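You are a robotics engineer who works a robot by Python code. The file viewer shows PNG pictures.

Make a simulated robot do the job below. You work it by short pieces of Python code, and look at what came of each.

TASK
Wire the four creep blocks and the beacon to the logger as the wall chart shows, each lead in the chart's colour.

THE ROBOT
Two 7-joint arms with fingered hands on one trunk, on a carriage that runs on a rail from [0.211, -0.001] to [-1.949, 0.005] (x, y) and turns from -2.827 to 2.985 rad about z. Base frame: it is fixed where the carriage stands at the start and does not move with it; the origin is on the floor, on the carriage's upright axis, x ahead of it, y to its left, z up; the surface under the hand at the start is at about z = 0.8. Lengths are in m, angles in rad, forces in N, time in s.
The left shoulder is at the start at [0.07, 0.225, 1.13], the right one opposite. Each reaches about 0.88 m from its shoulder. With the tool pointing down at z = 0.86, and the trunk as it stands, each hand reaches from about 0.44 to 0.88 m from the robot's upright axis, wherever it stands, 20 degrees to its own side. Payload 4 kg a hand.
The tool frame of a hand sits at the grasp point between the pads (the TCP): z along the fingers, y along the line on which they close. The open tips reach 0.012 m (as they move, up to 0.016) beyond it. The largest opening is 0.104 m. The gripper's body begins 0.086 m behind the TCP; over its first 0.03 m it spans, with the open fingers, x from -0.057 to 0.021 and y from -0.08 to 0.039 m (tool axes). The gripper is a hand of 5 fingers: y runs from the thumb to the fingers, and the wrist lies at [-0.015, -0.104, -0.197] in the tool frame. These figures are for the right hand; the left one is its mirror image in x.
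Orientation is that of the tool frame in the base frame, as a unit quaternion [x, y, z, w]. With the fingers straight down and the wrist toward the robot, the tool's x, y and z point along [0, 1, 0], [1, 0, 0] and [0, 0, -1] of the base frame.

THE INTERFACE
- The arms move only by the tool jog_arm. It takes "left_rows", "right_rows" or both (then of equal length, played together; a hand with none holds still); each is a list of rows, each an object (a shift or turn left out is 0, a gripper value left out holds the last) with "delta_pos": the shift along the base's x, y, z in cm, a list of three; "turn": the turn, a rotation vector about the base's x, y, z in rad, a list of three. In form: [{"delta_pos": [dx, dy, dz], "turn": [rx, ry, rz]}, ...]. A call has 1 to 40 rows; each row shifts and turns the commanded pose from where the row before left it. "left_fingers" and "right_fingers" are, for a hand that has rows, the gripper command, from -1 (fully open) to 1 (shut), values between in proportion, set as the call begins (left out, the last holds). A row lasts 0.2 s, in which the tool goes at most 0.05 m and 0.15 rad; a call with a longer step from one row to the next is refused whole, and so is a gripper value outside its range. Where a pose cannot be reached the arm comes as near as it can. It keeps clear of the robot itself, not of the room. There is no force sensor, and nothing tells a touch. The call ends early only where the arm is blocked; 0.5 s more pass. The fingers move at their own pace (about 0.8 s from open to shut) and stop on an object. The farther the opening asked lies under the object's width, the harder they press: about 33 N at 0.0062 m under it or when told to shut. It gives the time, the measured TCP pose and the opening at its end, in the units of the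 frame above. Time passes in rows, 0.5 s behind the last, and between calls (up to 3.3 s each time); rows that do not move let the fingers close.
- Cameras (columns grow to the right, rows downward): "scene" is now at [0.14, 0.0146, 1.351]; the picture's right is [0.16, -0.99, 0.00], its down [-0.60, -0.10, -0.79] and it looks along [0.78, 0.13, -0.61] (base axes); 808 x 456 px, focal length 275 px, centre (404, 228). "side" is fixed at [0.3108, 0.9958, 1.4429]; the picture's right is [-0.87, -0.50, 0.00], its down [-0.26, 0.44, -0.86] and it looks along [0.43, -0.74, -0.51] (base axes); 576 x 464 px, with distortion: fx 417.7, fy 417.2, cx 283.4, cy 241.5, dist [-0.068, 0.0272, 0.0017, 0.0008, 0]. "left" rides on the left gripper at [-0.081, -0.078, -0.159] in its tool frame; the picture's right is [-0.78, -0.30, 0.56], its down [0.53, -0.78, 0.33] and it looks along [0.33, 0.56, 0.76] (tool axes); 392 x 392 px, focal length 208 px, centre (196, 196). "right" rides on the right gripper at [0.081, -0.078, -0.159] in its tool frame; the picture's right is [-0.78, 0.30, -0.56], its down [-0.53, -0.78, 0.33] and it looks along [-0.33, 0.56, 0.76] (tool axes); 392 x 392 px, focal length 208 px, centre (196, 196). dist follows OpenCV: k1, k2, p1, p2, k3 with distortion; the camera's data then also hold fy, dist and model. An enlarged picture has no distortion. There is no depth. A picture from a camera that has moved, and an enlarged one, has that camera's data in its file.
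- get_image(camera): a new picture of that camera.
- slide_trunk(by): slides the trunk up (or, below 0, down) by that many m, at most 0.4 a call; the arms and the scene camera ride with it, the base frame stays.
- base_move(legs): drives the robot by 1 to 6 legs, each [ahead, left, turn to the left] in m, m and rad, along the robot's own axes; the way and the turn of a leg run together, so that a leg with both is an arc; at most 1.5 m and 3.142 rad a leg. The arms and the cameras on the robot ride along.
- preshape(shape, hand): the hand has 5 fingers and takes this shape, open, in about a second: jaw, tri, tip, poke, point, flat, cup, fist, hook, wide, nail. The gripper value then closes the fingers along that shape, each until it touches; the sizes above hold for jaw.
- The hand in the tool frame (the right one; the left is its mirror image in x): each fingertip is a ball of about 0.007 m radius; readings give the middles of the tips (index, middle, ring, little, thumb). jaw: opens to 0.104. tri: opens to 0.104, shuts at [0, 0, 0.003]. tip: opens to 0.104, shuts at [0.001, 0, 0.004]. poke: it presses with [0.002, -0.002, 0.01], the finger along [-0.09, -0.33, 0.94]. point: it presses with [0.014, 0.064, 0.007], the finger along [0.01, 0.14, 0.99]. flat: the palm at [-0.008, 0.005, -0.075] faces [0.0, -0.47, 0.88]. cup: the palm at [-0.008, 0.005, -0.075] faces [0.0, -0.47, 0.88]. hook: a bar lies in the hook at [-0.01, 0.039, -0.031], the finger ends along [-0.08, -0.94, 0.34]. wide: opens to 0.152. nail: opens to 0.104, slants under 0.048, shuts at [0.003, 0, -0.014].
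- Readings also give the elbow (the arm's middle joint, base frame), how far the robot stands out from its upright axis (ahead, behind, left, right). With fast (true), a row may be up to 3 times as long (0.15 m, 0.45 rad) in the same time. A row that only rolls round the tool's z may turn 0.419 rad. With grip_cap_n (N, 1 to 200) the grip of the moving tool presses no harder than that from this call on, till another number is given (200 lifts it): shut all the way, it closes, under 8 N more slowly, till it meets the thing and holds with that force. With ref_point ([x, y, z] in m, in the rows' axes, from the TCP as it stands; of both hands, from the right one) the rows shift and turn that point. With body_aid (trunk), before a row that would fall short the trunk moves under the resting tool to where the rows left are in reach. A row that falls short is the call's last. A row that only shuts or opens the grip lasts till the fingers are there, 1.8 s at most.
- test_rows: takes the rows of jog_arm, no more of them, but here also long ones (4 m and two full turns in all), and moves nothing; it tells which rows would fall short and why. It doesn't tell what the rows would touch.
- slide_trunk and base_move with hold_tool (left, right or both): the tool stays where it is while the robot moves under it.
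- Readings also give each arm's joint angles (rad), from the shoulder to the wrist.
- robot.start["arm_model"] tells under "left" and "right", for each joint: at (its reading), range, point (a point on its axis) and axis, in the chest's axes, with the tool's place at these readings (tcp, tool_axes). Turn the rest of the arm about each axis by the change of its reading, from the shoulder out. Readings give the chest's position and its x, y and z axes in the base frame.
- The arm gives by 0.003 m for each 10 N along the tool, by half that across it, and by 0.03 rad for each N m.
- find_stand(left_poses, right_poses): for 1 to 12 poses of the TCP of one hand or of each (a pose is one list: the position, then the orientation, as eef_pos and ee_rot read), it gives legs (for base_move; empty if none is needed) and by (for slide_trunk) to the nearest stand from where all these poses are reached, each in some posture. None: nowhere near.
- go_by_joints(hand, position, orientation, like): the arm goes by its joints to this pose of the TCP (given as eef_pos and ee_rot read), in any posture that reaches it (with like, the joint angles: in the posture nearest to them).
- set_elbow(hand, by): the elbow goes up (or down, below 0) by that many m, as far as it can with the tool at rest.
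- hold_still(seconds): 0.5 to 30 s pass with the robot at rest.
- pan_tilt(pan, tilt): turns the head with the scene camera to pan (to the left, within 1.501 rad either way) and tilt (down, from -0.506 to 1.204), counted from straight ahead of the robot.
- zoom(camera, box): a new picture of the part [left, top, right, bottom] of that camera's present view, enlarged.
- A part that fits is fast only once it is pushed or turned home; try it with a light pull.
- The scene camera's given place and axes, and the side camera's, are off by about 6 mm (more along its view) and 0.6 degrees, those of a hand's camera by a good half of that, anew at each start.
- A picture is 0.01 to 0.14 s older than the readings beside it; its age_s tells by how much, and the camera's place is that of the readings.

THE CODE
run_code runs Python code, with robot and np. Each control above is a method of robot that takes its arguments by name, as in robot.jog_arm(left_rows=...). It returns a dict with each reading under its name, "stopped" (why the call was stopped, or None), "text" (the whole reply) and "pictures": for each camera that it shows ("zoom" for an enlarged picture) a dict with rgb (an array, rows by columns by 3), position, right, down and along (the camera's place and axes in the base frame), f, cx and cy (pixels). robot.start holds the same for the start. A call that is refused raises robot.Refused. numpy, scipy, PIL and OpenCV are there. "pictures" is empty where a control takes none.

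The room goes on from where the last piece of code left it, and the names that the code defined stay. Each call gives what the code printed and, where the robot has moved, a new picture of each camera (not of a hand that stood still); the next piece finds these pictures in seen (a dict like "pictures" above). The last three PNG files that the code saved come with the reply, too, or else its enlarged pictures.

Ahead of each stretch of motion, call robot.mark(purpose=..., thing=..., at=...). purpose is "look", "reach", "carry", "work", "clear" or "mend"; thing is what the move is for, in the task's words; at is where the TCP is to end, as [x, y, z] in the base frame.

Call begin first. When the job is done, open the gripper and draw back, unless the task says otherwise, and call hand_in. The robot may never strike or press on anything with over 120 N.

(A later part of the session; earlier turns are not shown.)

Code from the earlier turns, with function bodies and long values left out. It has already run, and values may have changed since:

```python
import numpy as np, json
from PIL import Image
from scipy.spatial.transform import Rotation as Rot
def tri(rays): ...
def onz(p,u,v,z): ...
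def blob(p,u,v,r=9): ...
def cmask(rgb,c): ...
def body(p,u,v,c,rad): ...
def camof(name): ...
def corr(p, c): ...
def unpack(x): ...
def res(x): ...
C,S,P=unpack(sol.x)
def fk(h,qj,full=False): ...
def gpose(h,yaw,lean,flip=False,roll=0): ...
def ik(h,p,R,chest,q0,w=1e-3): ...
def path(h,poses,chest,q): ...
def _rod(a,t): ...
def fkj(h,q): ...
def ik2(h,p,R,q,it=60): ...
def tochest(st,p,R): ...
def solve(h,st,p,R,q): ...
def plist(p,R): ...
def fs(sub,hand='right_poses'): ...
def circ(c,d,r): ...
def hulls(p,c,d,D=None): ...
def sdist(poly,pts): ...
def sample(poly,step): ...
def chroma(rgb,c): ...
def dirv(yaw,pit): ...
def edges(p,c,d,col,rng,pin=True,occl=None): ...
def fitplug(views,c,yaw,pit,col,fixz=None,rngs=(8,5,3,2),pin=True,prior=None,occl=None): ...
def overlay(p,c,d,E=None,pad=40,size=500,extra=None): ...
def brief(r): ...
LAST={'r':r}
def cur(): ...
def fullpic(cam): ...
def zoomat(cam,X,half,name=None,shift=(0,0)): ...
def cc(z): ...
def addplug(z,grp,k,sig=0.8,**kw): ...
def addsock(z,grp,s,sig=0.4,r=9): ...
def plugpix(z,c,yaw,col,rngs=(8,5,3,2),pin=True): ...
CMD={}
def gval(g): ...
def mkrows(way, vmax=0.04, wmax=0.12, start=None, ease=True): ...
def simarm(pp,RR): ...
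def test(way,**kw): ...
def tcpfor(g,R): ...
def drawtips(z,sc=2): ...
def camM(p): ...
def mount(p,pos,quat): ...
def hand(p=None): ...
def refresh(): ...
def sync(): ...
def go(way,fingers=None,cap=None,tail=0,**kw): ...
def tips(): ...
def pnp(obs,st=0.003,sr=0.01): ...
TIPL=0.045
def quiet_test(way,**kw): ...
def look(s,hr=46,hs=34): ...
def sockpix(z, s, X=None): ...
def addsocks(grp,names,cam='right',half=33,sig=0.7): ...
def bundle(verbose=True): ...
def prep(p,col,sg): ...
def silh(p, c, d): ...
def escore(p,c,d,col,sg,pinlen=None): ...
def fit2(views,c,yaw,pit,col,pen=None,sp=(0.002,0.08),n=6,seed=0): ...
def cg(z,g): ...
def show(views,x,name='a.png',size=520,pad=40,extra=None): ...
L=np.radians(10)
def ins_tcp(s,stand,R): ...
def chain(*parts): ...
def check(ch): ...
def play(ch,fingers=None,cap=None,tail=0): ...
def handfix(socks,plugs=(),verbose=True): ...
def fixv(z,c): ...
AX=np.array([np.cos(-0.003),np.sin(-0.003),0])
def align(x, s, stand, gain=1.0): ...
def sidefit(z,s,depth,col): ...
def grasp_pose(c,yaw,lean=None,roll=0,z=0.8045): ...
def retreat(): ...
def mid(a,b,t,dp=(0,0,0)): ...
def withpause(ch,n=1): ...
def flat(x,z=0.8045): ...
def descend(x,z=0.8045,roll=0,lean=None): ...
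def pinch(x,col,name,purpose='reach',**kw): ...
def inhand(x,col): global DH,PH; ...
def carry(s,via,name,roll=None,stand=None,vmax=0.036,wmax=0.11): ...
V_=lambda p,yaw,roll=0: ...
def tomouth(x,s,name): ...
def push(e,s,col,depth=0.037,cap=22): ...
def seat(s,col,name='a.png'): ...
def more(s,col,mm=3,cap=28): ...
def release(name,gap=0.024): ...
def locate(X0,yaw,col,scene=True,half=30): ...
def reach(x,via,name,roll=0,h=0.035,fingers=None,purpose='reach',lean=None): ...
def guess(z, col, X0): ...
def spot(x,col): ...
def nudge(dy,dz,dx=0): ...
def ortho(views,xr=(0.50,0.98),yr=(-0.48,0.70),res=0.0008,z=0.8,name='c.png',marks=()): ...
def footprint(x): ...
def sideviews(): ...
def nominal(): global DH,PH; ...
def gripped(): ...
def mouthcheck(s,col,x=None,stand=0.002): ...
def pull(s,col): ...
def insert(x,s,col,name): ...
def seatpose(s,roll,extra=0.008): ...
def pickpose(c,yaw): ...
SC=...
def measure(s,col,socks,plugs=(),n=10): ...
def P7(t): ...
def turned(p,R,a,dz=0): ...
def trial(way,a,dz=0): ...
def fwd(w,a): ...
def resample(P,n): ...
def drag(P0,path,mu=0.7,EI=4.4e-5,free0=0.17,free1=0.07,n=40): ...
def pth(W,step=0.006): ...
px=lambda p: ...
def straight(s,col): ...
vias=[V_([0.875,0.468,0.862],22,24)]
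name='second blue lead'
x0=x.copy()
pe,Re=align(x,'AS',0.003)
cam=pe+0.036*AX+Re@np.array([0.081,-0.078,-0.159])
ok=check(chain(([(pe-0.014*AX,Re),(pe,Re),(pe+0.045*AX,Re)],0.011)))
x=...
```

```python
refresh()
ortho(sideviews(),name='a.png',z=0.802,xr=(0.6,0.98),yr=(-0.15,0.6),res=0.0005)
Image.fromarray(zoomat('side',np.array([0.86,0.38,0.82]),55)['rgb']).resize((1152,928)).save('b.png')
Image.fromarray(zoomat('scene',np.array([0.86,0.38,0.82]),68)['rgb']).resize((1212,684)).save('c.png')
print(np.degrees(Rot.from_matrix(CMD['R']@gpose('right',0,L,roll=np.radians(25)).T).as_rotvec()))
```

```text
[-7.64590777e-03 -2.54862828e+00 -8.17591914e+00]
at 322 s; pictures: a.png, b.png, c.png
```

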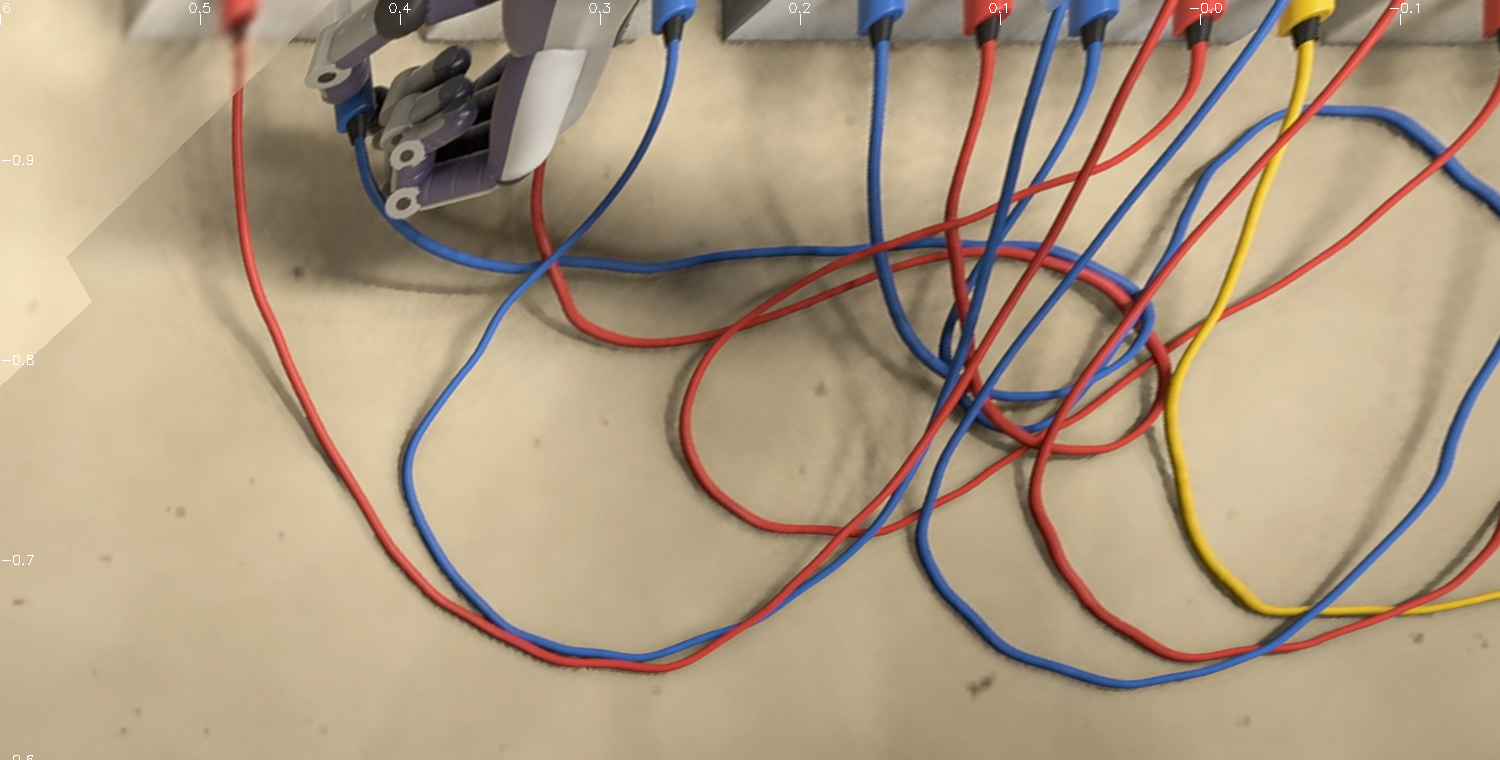

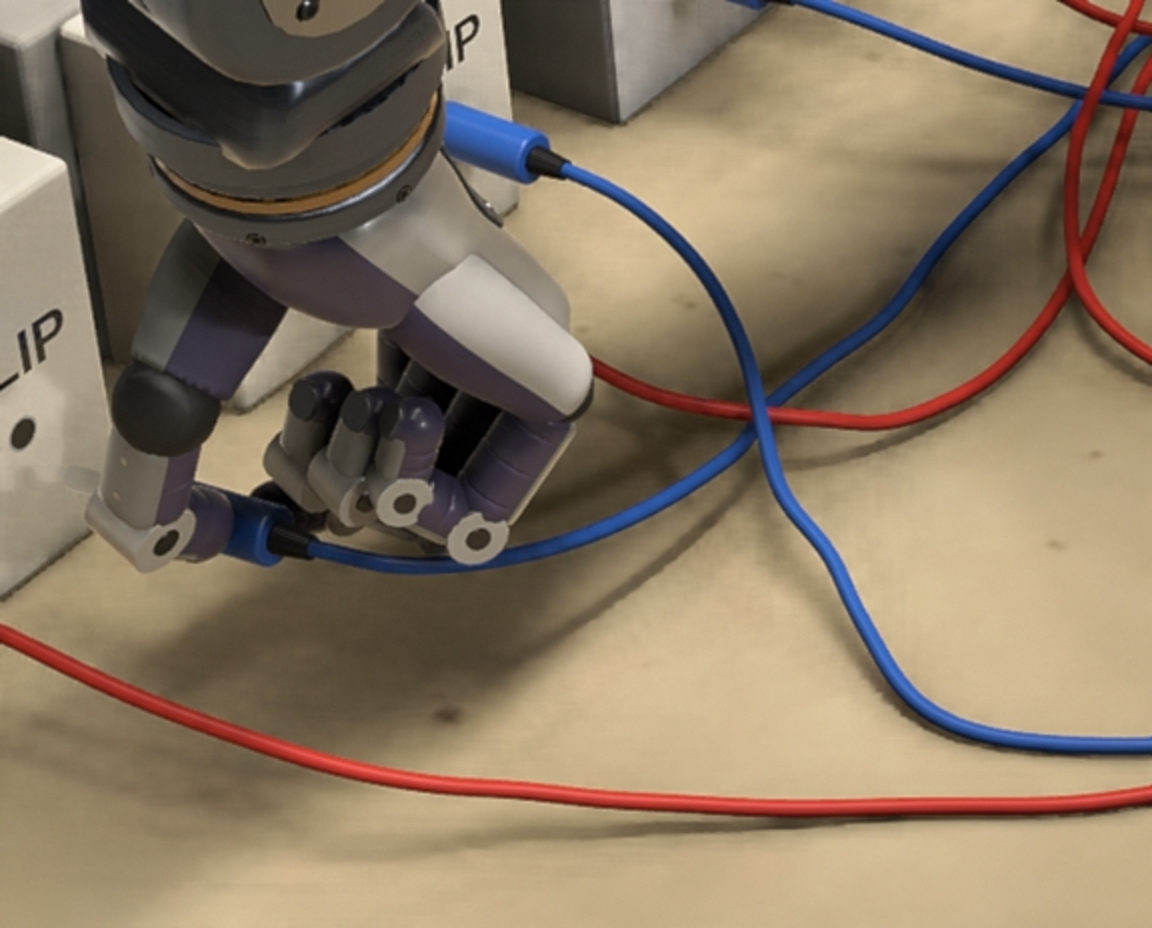

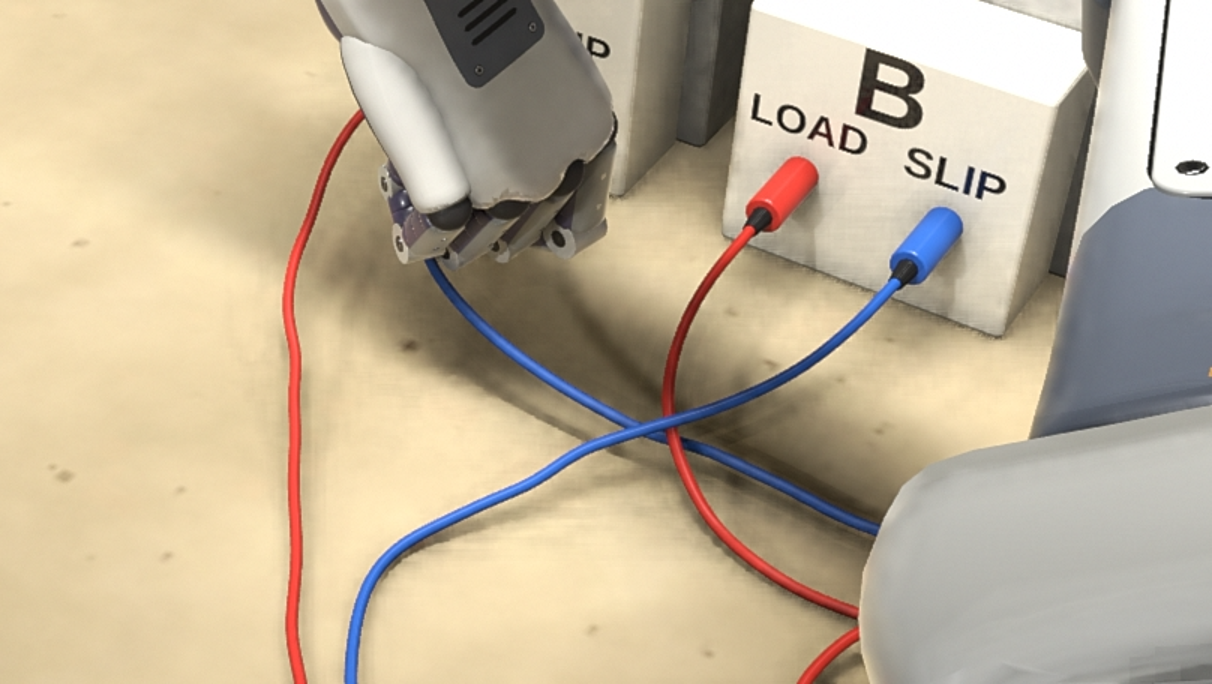

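```python
pe,Re=align(x,'AS',0.008,gain=0.85)
ok=check(chain(([(pe,Re),(pe+0.048*AX,Re)],0.011)))
if ok:
    robot.mark(purpose='carry',thing=name,at=pe.round(3).tolist())
    ph,Rh=LAST['hand'];DH=Rh.T@dirv(*x[3:])
    play(withpause(chain(([(pe,Re)],0.005,dict(wmax=0.04,ease=False)))),fingers=1.0,cap=13)
    x=measure('AS','b',[],['pBL','pBS'])
```

```text
6 rows ok | model err 0.0000 margin 0.45 elbow max x 0.75 min y 0.18 min z 1.10 wrist max x 0.89 min z 1.04
t 323.5 4 rows; stopped None pos [0.9067 0.4596 0.8274] err mm [0.5 2.1 0.9] [0.5 2.7 0.6] mrad [-12.  -1.   5.] gap 0.0089 
   q [1.038, 1.468, -1.248, 1.134, -1.77, 1.578, 0.113] elbow [0.7525, 0.1872, 1.1058] chest z 1.1279 tips [0.0043, 0.0096, -0.0144] [0.0026, -0.0141, -0.0152]
pBL [10.4  1.3]; pBS [9.5 1.3]; 
 fix [ 0.2 -1.5 -0.6 -1.2 -0.1 -0.1] res [-0.5 -0.1 -0.1  0. ]
plug [ 0.9093  0.4556  0.8376  0.0121 -0.0889] 0.21 in hand [ 0.0049 -0.0007 -0.0101] [ 0.896 -0.12   0.427] tip-socket mm [-8.6  1.4 -4.1]
at 324 s; pictures: scene, right, side, a.png
```

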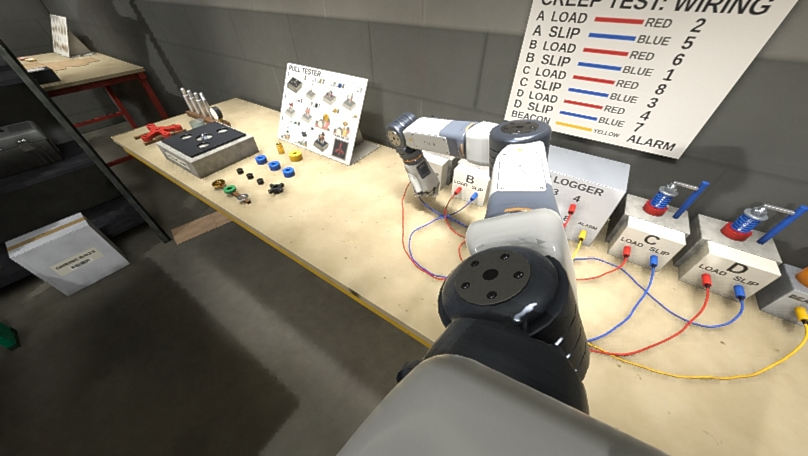

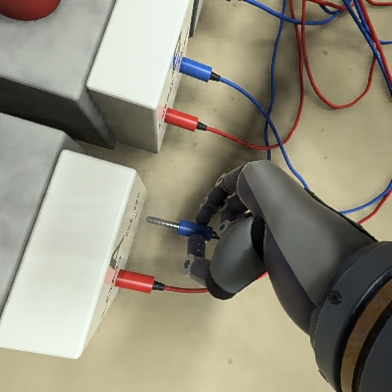

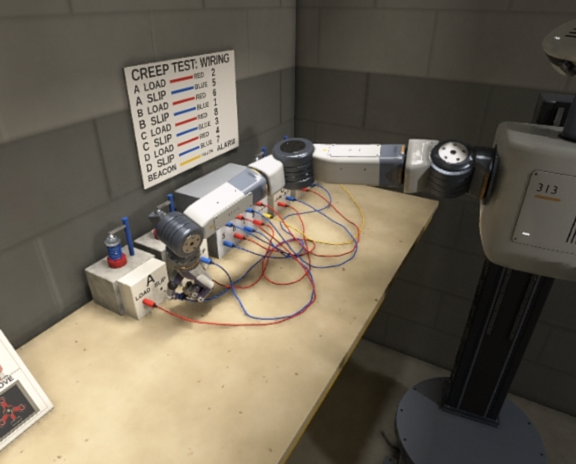

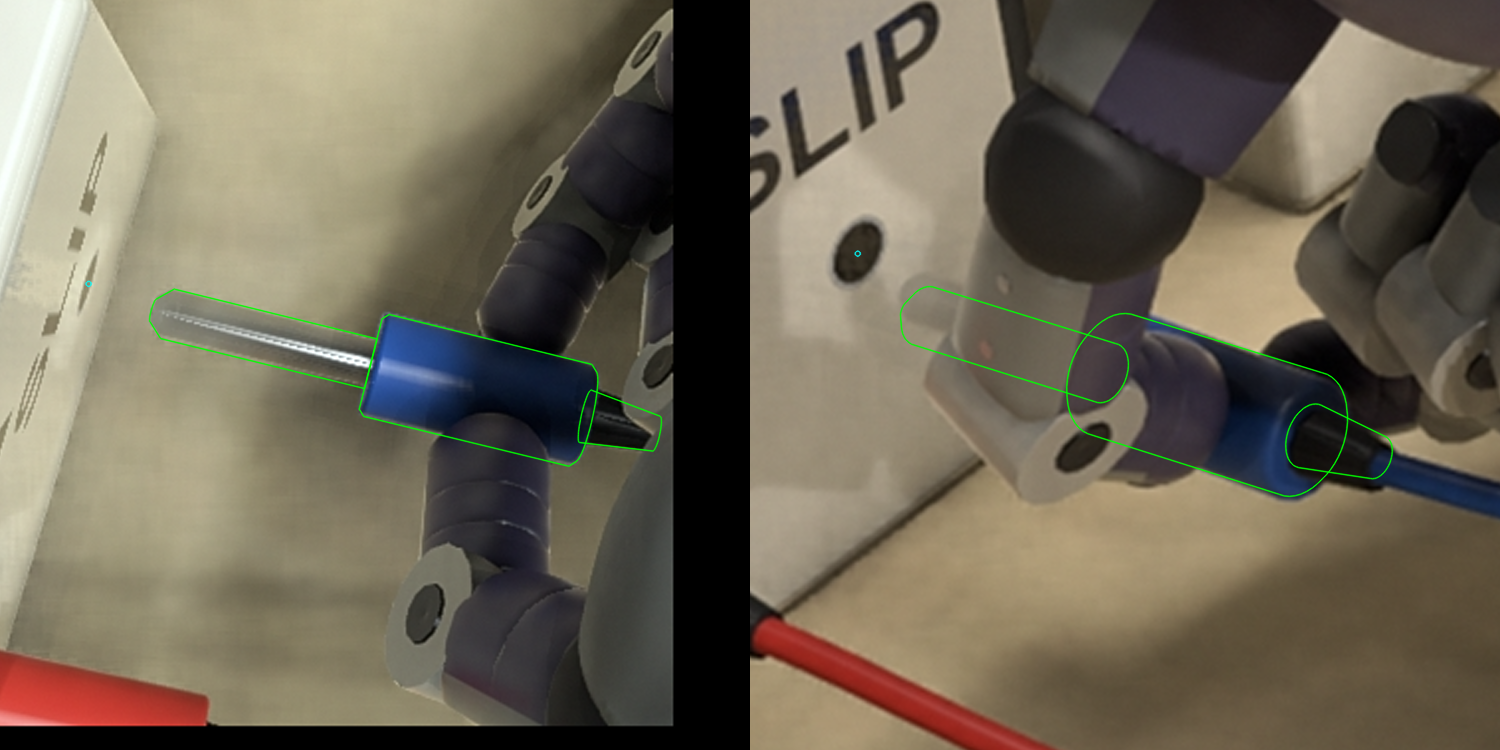

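```python
refresh();cfix=handfix(['AS'],['pBL','pBS'])
c0=x[:3]+0.012*AX
z1=zoomat('right',c0,50);z2=zoomat('side',c0,22)
V=[fixv(z1,cfix),cc(z2)]
res_=[]
for p0_ in (-0.03,-0.06,-0.09):
    xx,m=fit2(V,x[:3],0.01,p0_,'b',n=5,sp=(0.0007,0.01),pen=lambda y:0.02*((y[4]-p0_)/0.01)**2);res_.append(xx);print(xx.round(4),m,((xx[:3]+TIPL*dirv(*xx[3:])-S['AS'])*1e3).round(1))
for xx,nm in zip(res_,('a.png','b.png','c.png')): show(V,xx,nm,size=700,pad=60,extra=S['AS'])
```

```text
AS [ 9.3 -0.2] 0.95; pBL [10.5  1.3]; pBS [9.5 1.3]; 
 fix [ 0.2 -1.4 -1.1 -1.1 -0.  -0.2] res [ 0.1  0.1 -0.7 -0.2 -0.2 -0. ]
[ 0.9091  0.4558  0.8372  0.0064 -0.0294] 0.2 [-8.7  1.3 -1.9]
[ 0.9091  0.4558  0.8377  0.0076 -0.0618] 0.21 [-8.7  1.3 -2.8]
[ 0.9091  0.4556  0.8375  0.0127 -0.0891] 0.22 [-8.8  1.4 -4.2]
at 324 s; pictures: a.png, b.png, c.png
```

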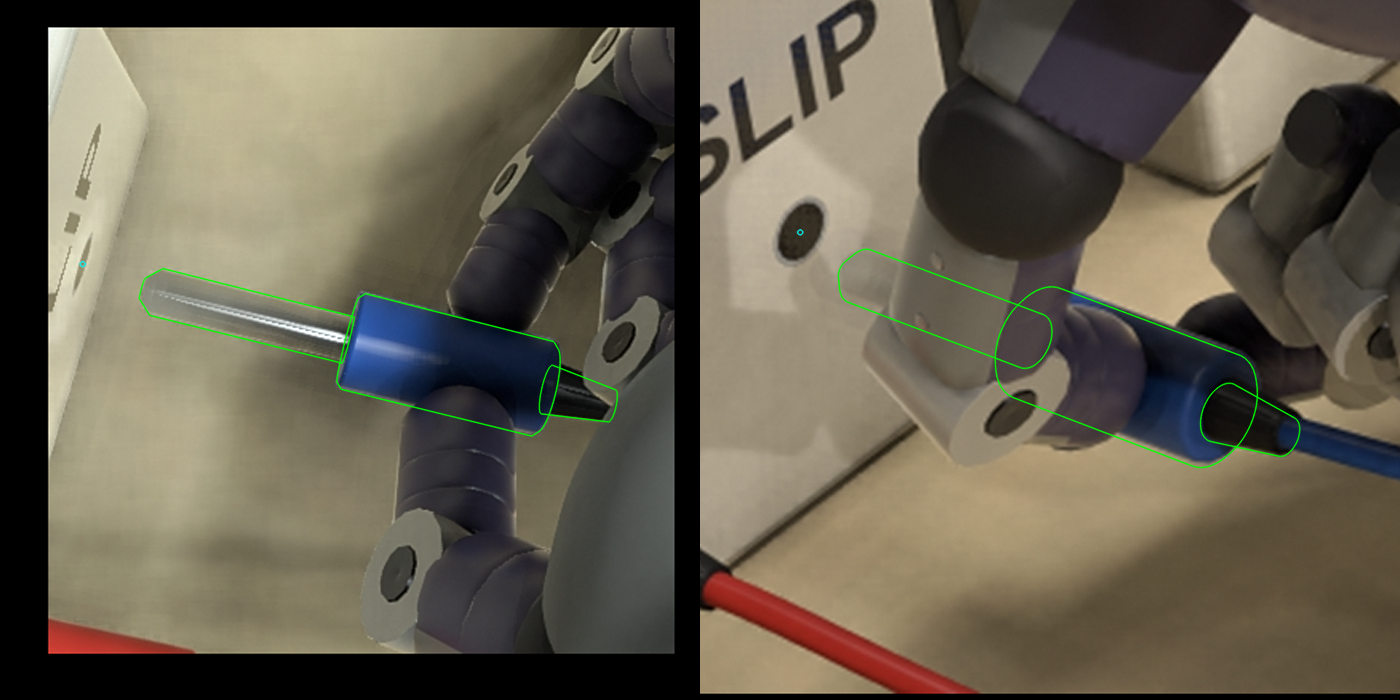

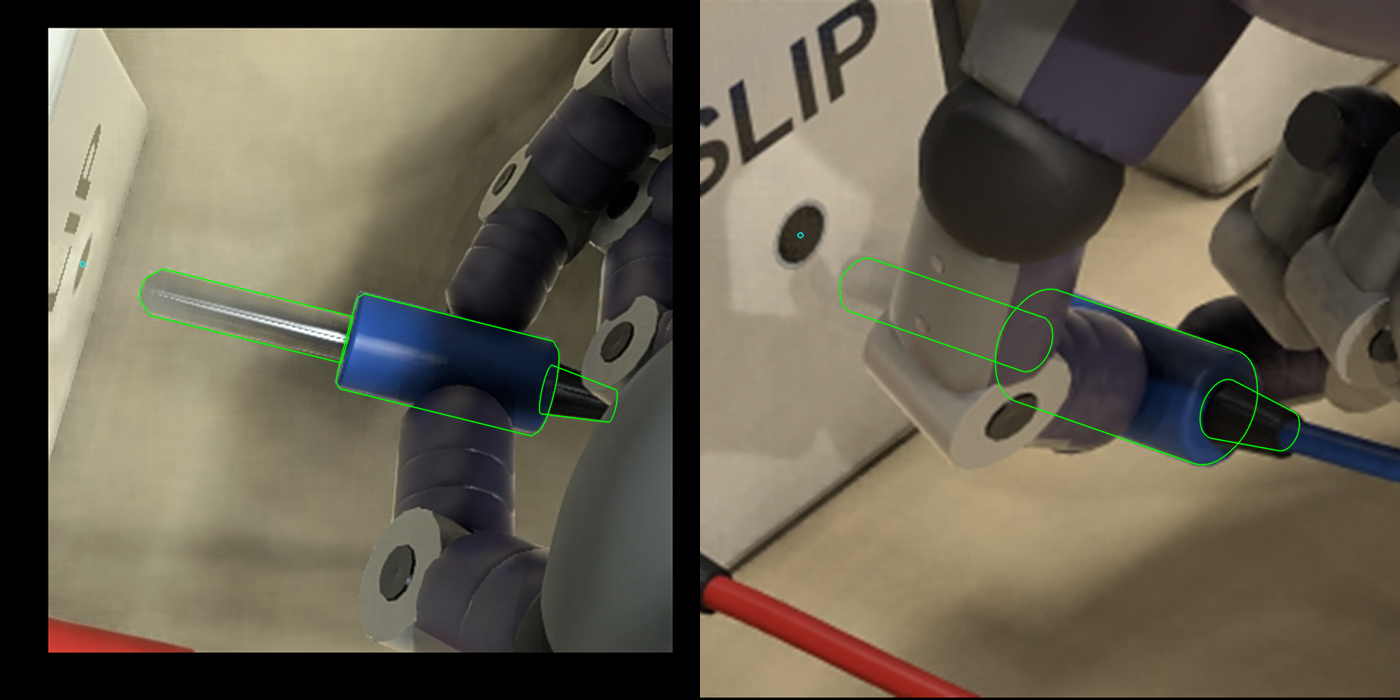

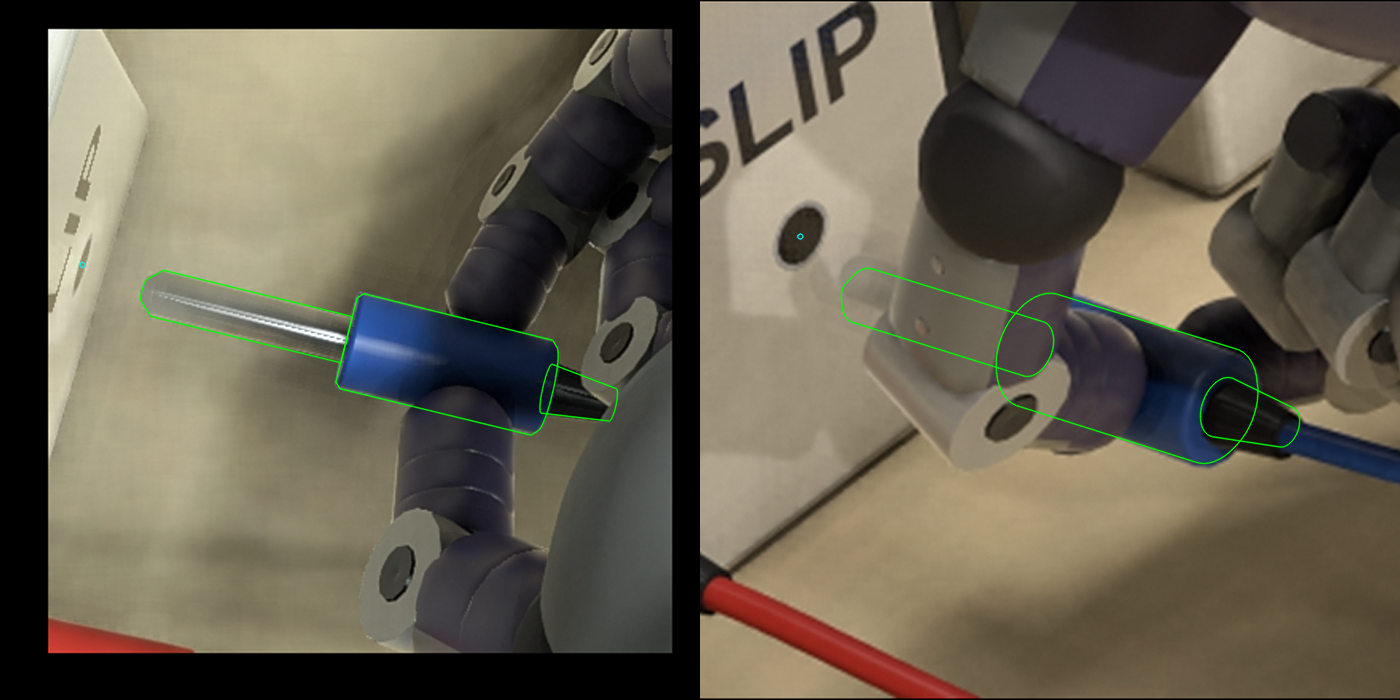

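```python
x=0.65*res_[0]+0.35*res_[1]
pe,Re=align(x,'AS',0.0022,gain=0.0);pe=pe+[0,0,0.0003]
robot.mark(purpose='work',thing=name,at=(pe+0.034*AX).round(3).tolist())
dp=pe-CMD['p'];print(dp*1e3)
play(chain(([(pe,Re)],0.004,dict(ease=False))))
refresh();cfix=handfix([],['pBL','pBS'])
c0=x[:3]+dp
z1=zoomat('right',c0+0.012*AX,50);z2=zoomat('side',c0+0.016*AX,22);V=[fixv(z1,cfix),cc(z2)]
xx,m=fit2(V,c0,x[3],x[4],'b',n=6,sp=(0.0007,0.02),pen=lambda y:0.004*((y[4]+0.04)/0.02)**2);print(xx.round(4),m,((xx[:3]+TIPL*dirv(*xx[3:])-S['AS'])*1e3).round(1))
show(V,xx,'a.png',size=750,pad=60,extra=S['AS']);Image.fromarray(z2['rgb']).resize((1152,928),Image.BICUBIC).save('b.png')
```

```text
[ 6.47643745 -1.26801861  2.49499914]
t 324.4 2 rows; stopped None pos [0.9135 0.4573 0.8312] err mm [0.8 1.1 2.2] [-1.5  1.9  1. ] mrad [-12.  -1.   5.] gap 0.0089 
   q [1.042, 1.466, -1.244, 1.114, -1.773, 1.58, 0.093] elbow [0.7525, 0.1872, 1.1058] chest z 1.1279 tips [0.0043, 0.0096, -0.0144] [0.0026, -0.0141, -0.0152]
pBL [ 9.4 -5.5]; pBS [7.1 1.1]; 
 fix [ 0.1 -1.1 -0.5 -1.   0.6 -0.5] res [-0.8  1.6  0.3 -1.3]
[ 0.9154  0.454   0.8399  0.0165 -0.0457] 0.26 [-2.4 -0.1  0.1]
at 325 s; pictures: scene, right, side, a.png, b.png
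```

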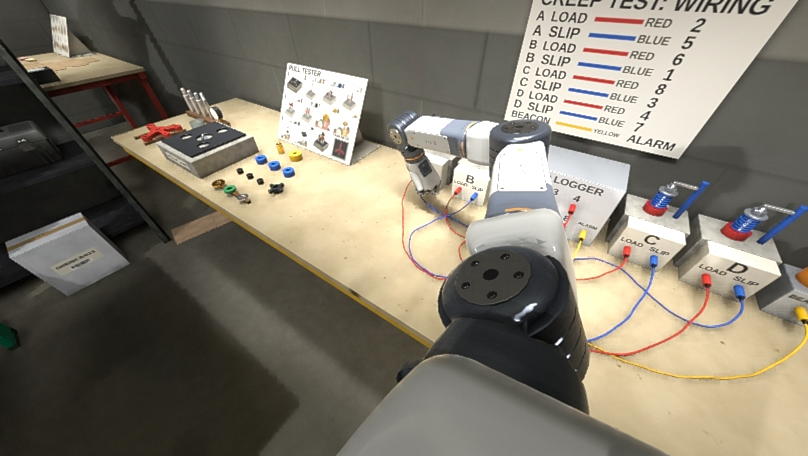

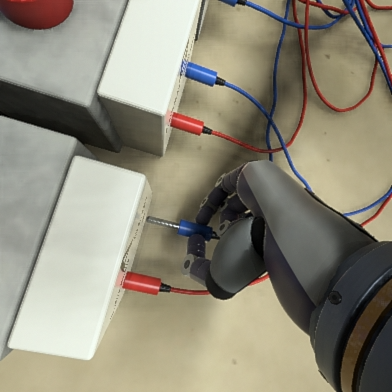

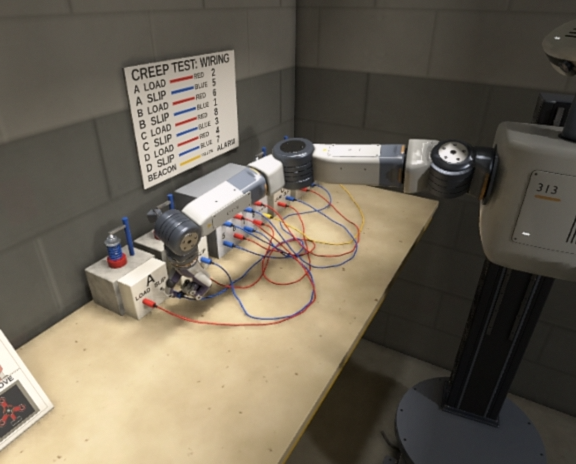

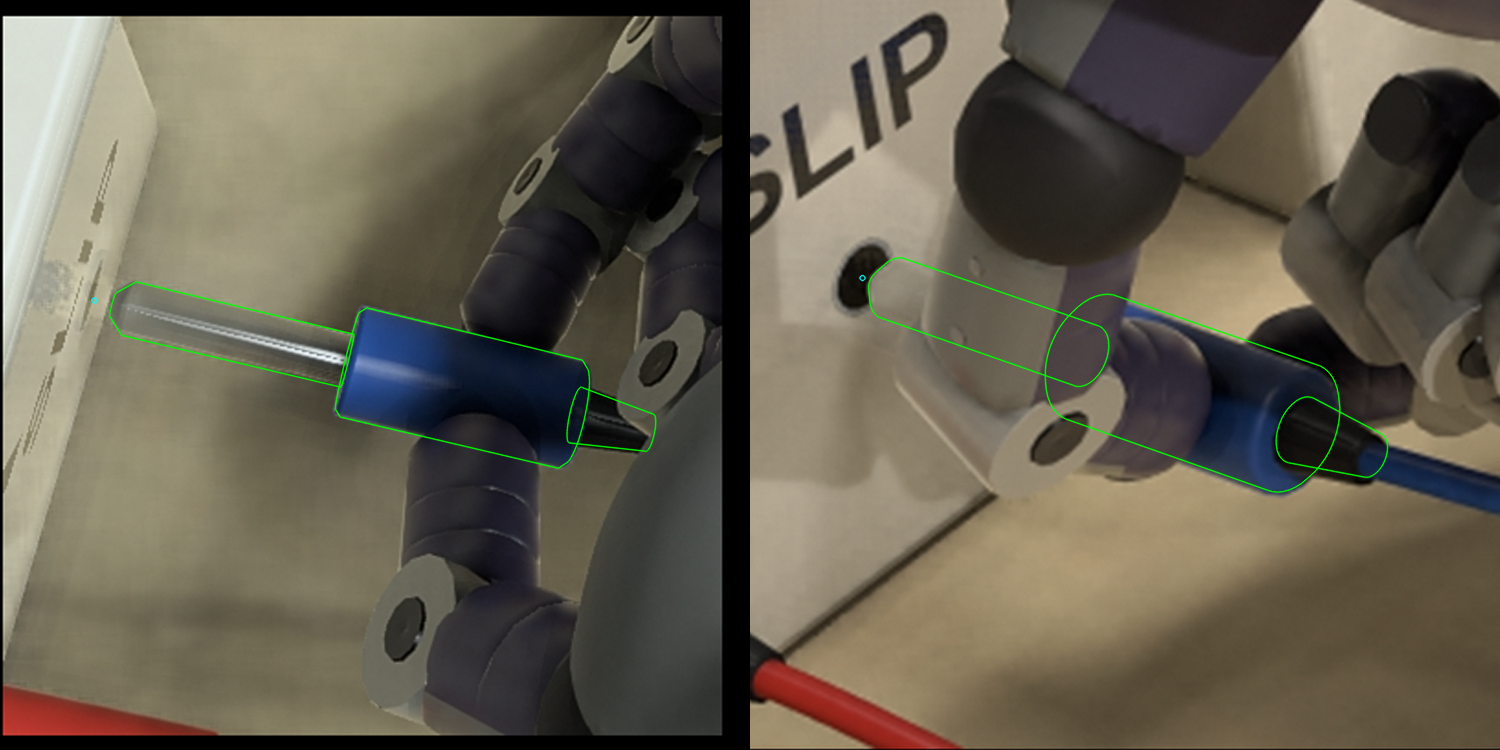

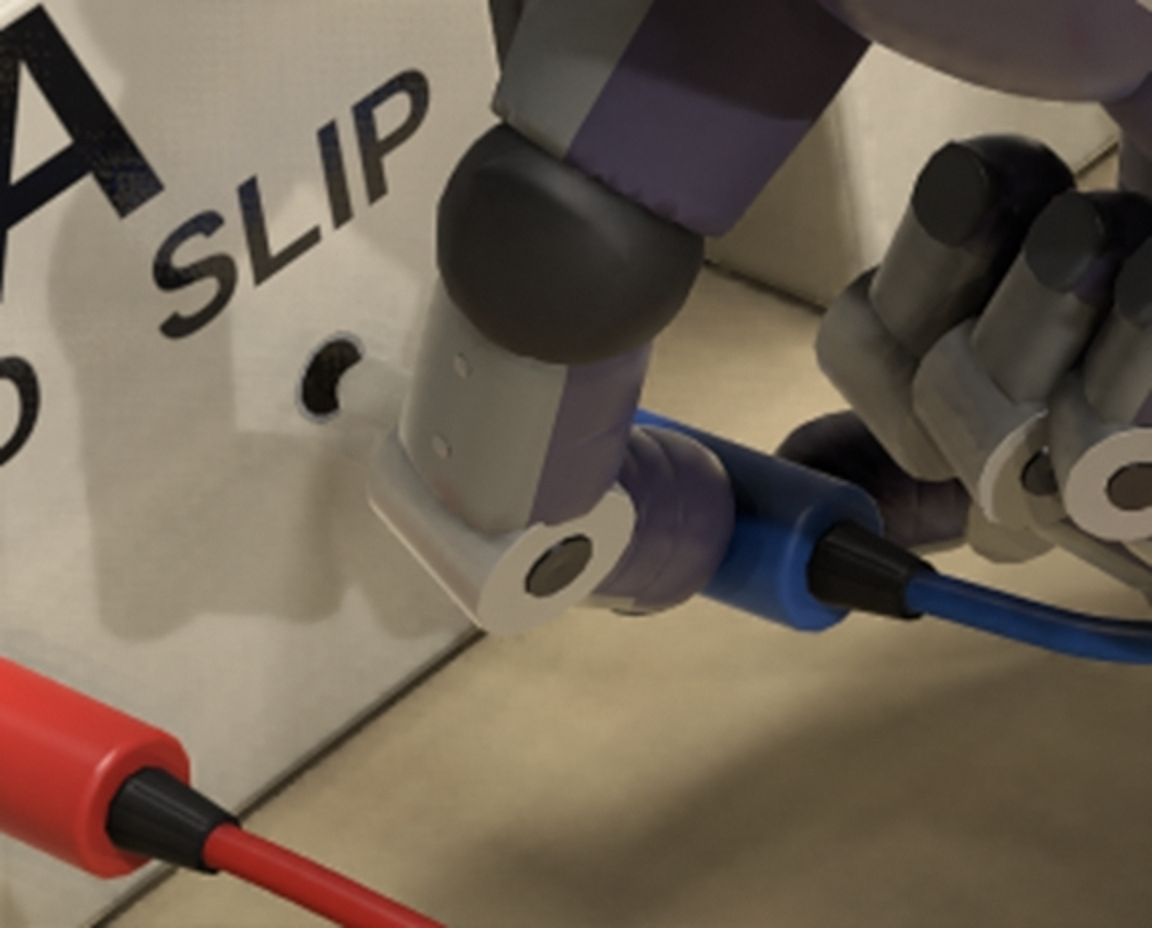

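```python
c=xx[:3].copy();P0,R0=CMD['p'].copy(),CMD['R'].copy()
def about(cn,rv):
    Q=Rot.from_rotvec(rv).as_matrix();return cn+Q@(P0-c),Q@R0
ax_=lambda d:S['AS']+(d-TIPL)*AX
w1=about(c+[0.007,0.0001,-0.0004],[0,0,0]);w2=about(ax_(0.013),[0,0.01,0.02]);w3=about(ax_(0.022),[0,0.055,0.125])
ch=chain(([w1],0.004,dict(ease=False)),([w2],0.0045,dict(ease=False)),([w3],0.0045,dict(wmax=0.045,ease=False)))
if check(ch):
    play(ch,fingers=1.0,cap=13)
    refresh();z2=zoomat('side',S['AS']-0.022*AX,24);x3=sidefit(z2,'AS',0.021,'b')
    z1=zoomat('right',x3[:3],45);show([cc(z1),cc(z2)],x3,'a.png',size=750,pad=70)
```

```text
7 rows ok | model err 0.0000 margin 0.45 elbow max x 0.75 min y 0.18 min z 1.10 wrist max x 0.88 min z 1.04
t 326.4 7 rows; stopped None pos [0.935  0.4597 0.8272] err mm [-1.1  3.   0.2] [-2.4  2.2  1.8] mrad [-9. -3.  2.] gap 0.0087 
   q [1.038, 1.452, -1.232, 0.993, -1.754, 1.546, -0.141] elbow [0.7519, 0.1905, 1.1033] chest z 1.1275 tips [0.0043, 0.0096, -0.0144] [0.0027, -0.0128, -0.0164]
depth mm 19.3 dz 0.6 yaw,pitch [ 0.022 -0.019] 0.13
at 326 s; pictures: scene, right, side, a.png
```

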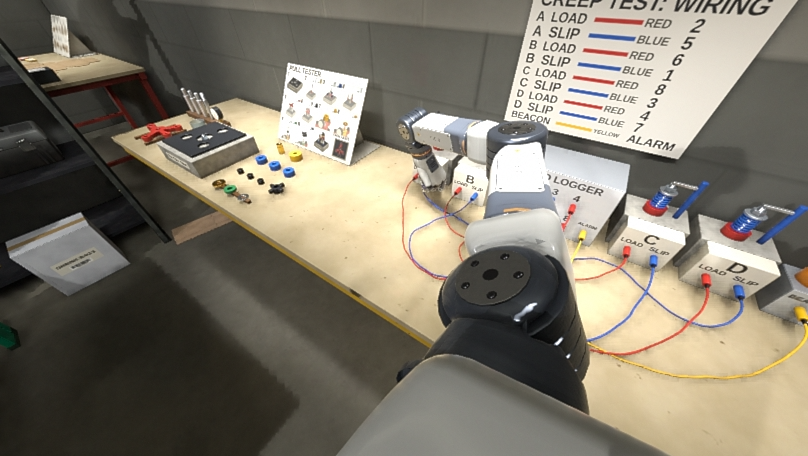

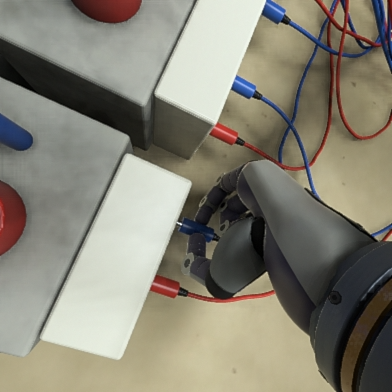

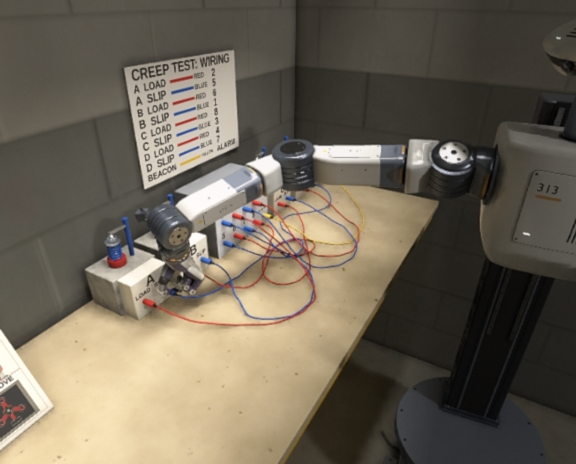

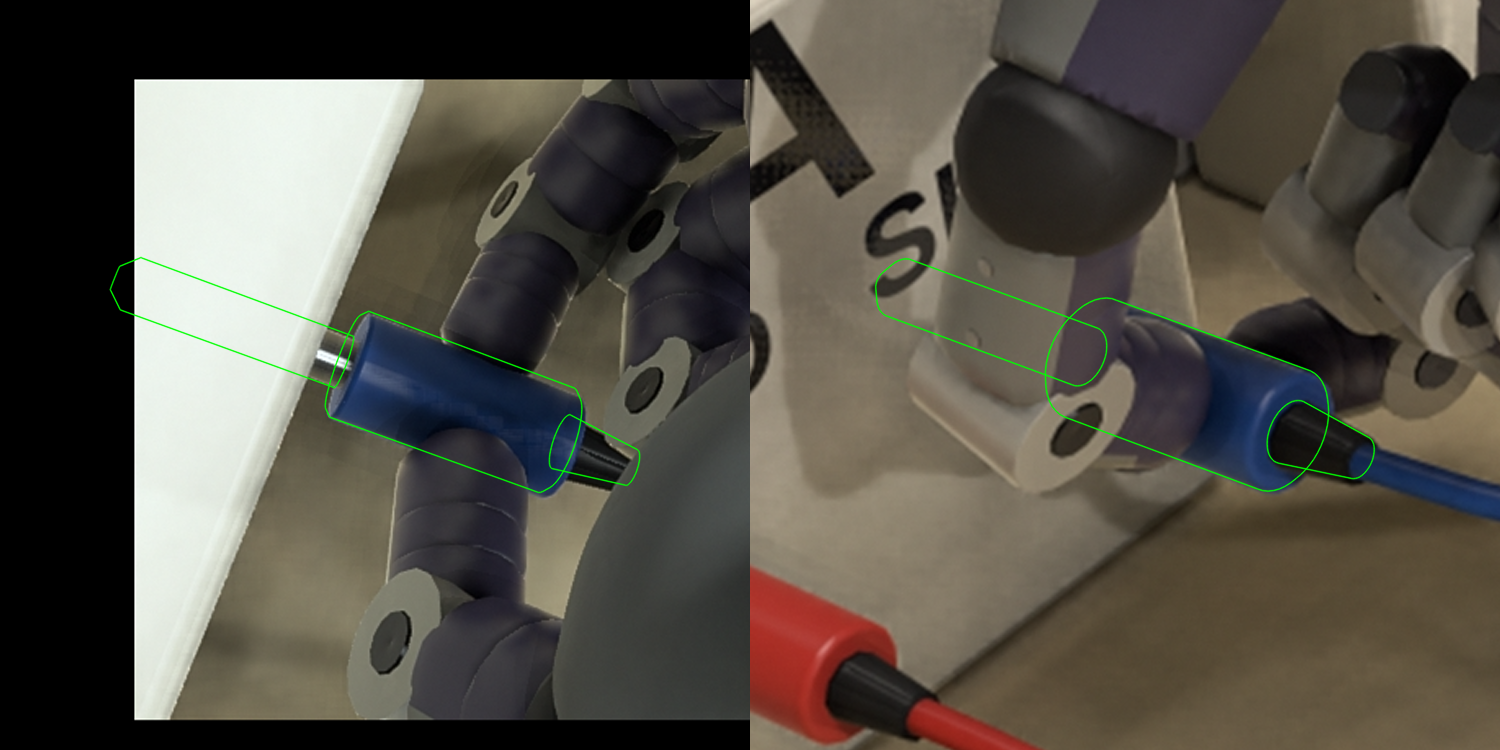

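```python
w4=about(ax_(0.0335),[0,0.07,0.16]);w5=about(ax_(0.0395),[0,0.07,0.16])
ch=chain(([w4],0.0058,dict(ease=False)),([w5],0.003,dict(ease=False)))
if check(ch):
    play(ch,fingers=1.0,cap=26);d=seat('AS','b');d=straight('AS','b')[0];print('straight',d)
    if 26<d<=30: more('AS','b');d=straight('AS','b')[0];print('straight',d)
    if d>30: pull('AS','b');print('straight',straight('AS','b')[0])
```

```text
4 rows ok | model err 0.0000 margin 0.48 elbow max x 0.75 min y 0.19 min z 1.10 wrist max x 0.90 min z 1.04
t 327.5 4 rows; stopped None pos [0.9486 0.4596 0.8285] err mm [-4.8  3.1  1.5] [-8.5  4.   1.6] mrad [-9. -1.  2.] gap 0.0066 
   q [1.072, 1.422, -1.265, 0.894, -1.742, 1.529, -0.248] elbow [0.7465, 0.2004, 1.102] chest z 1.1312 tips [0.0032, 0.0097, -0.0145] [0.0015, -0.0135, -0.017]
depth mm 30.9 dz -0.0 yaw,pitch [ 0.004 -0.004] 0.13
straight 31.117580339251493
t 328.4 2 rows; stopped None pos [0.9449 0.4567 0.8281] err mm [2.3 0.1 1. ] [2.6 1.3 0.9] mrad [-7. -3. -1.] gap 0.0074 
   q [1.065, 1.443, -1.265, 0.941, -1.74, 1.531, -0.216] elbow [0.7464, 0.1963, 1.1057] chest z 1.13 tips [0.0032, 0.0097, -0.0145] [0.002, -0.0135, -0.0148]
depth mm 30.5 dz 0.1 yaw,pitch [ 0.003 -0.014] 0.14
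straight 30.86353301128497
at 329 s; pictures: scene, right, side, a.png, b.png
```

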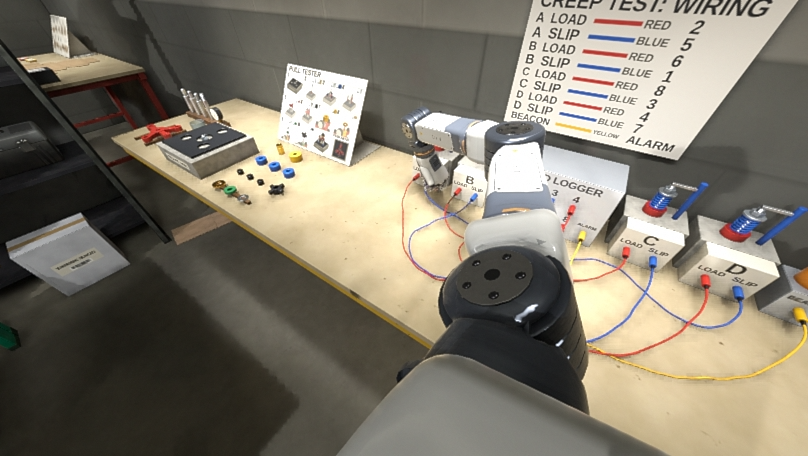

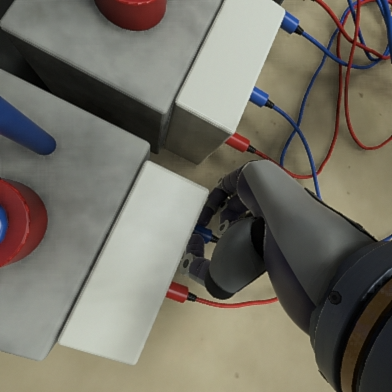

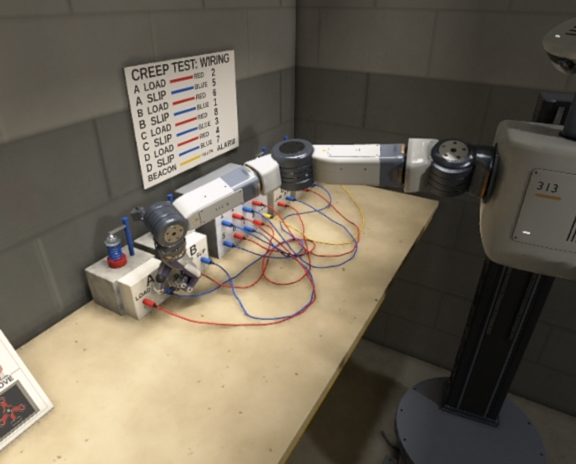

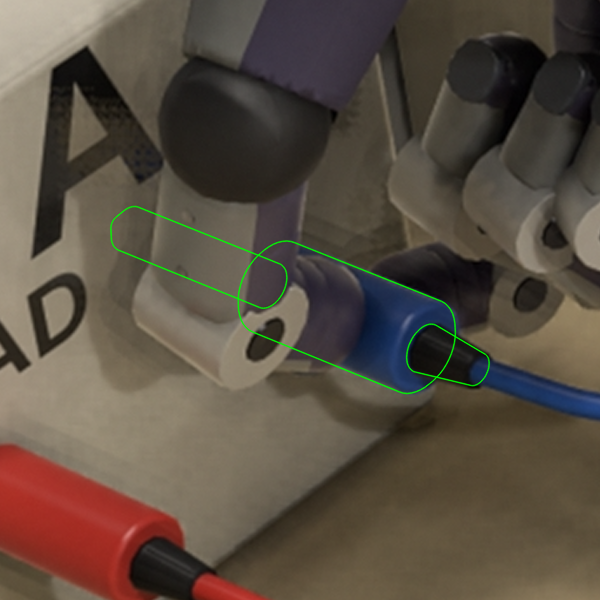

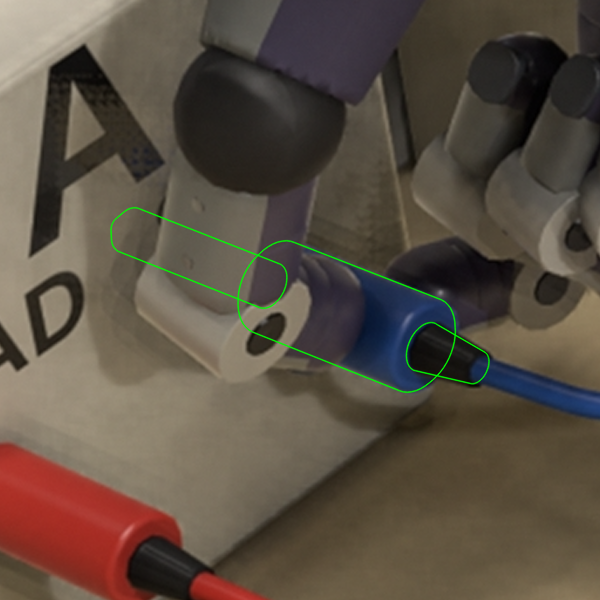

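```python
refresh()
pre={s_:straight(s_,SC[s_])[:2] for s_ in ('BE','DS','DL','CS','CL')};print(pre)
Image.fromarray(zoomat('scene',np.array([0.93,-0.22,0.83]),130)['rgb']).resize((1212,684)).save('c.png')
w1=retreat();end=V_([0.64,0.60,0.99],50,22)
chr_=chain(([w1],0.016),([V_([0.86,0.47,0.92],8,25),end],0.042,dict(wmax=0.135)))
if check(chr_):
    release(name)
    robot.mark(purpose='clear',thing=name,at=end[0].round(3).tolist())
    play(withpause(chain(([V_([0.86,0.47,0.92],8,25)],0.042,dict(ease=False))),0),fingers=gval(0.035)) if False else None
    ch=chain(([V_([0.86,0.47,0.92],8,25),end],0.042,dict(wmax=0.135)))
    print([ (p*1).round(3).tolist() for p in ch[1][:6]])
```

```text
{'BE': (np.float64(24.87952762335699), np.float64(0.05)), 'DS': (np.float64(30.871339163937584), np.float64(0.19)), 'DL': (np.float64(30.56089087726854), np.float64(0.17)), 'CS': (np.float64(30.569685418536885), np.float64(0.36)), 'CL': (np.float64(30.577543185934974), np.float64(0.46))}
12 rows ok | model err 0.0000 margin 0.00 elbow max x 0.76 min y 0.16 min z 1.11 wrist max x 0.89 min z 1.04
t 330.3 3 rows; stopped None pos [0.9275 0.4468 0.8515] err mm [ 1.2  1.6 -0.3] [-0.7  2.2  0.1] mrad [-9. -6. -1.] gap 0.0249 
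   q [1.073, 1.529, -1.248, 1.108, -1.733, 1.581, -0.138] elbow [0.753, 0.1696, 1.1197] chest z 1.1299 tips [0.002, 0.0205, -0.0141] [0.0035, -0.0199, -0.0149]
[[0.926, 0.445, 0.852], [0.914, 0.449, 0.867], [0.89, 0.457, 0.895], [0.861, 0.47, 0.92], [0.829, 0.484, 0.937], [0.797, 0.501, 0.953]]
at 330 s; pictures: scene, right, side, c.png
```

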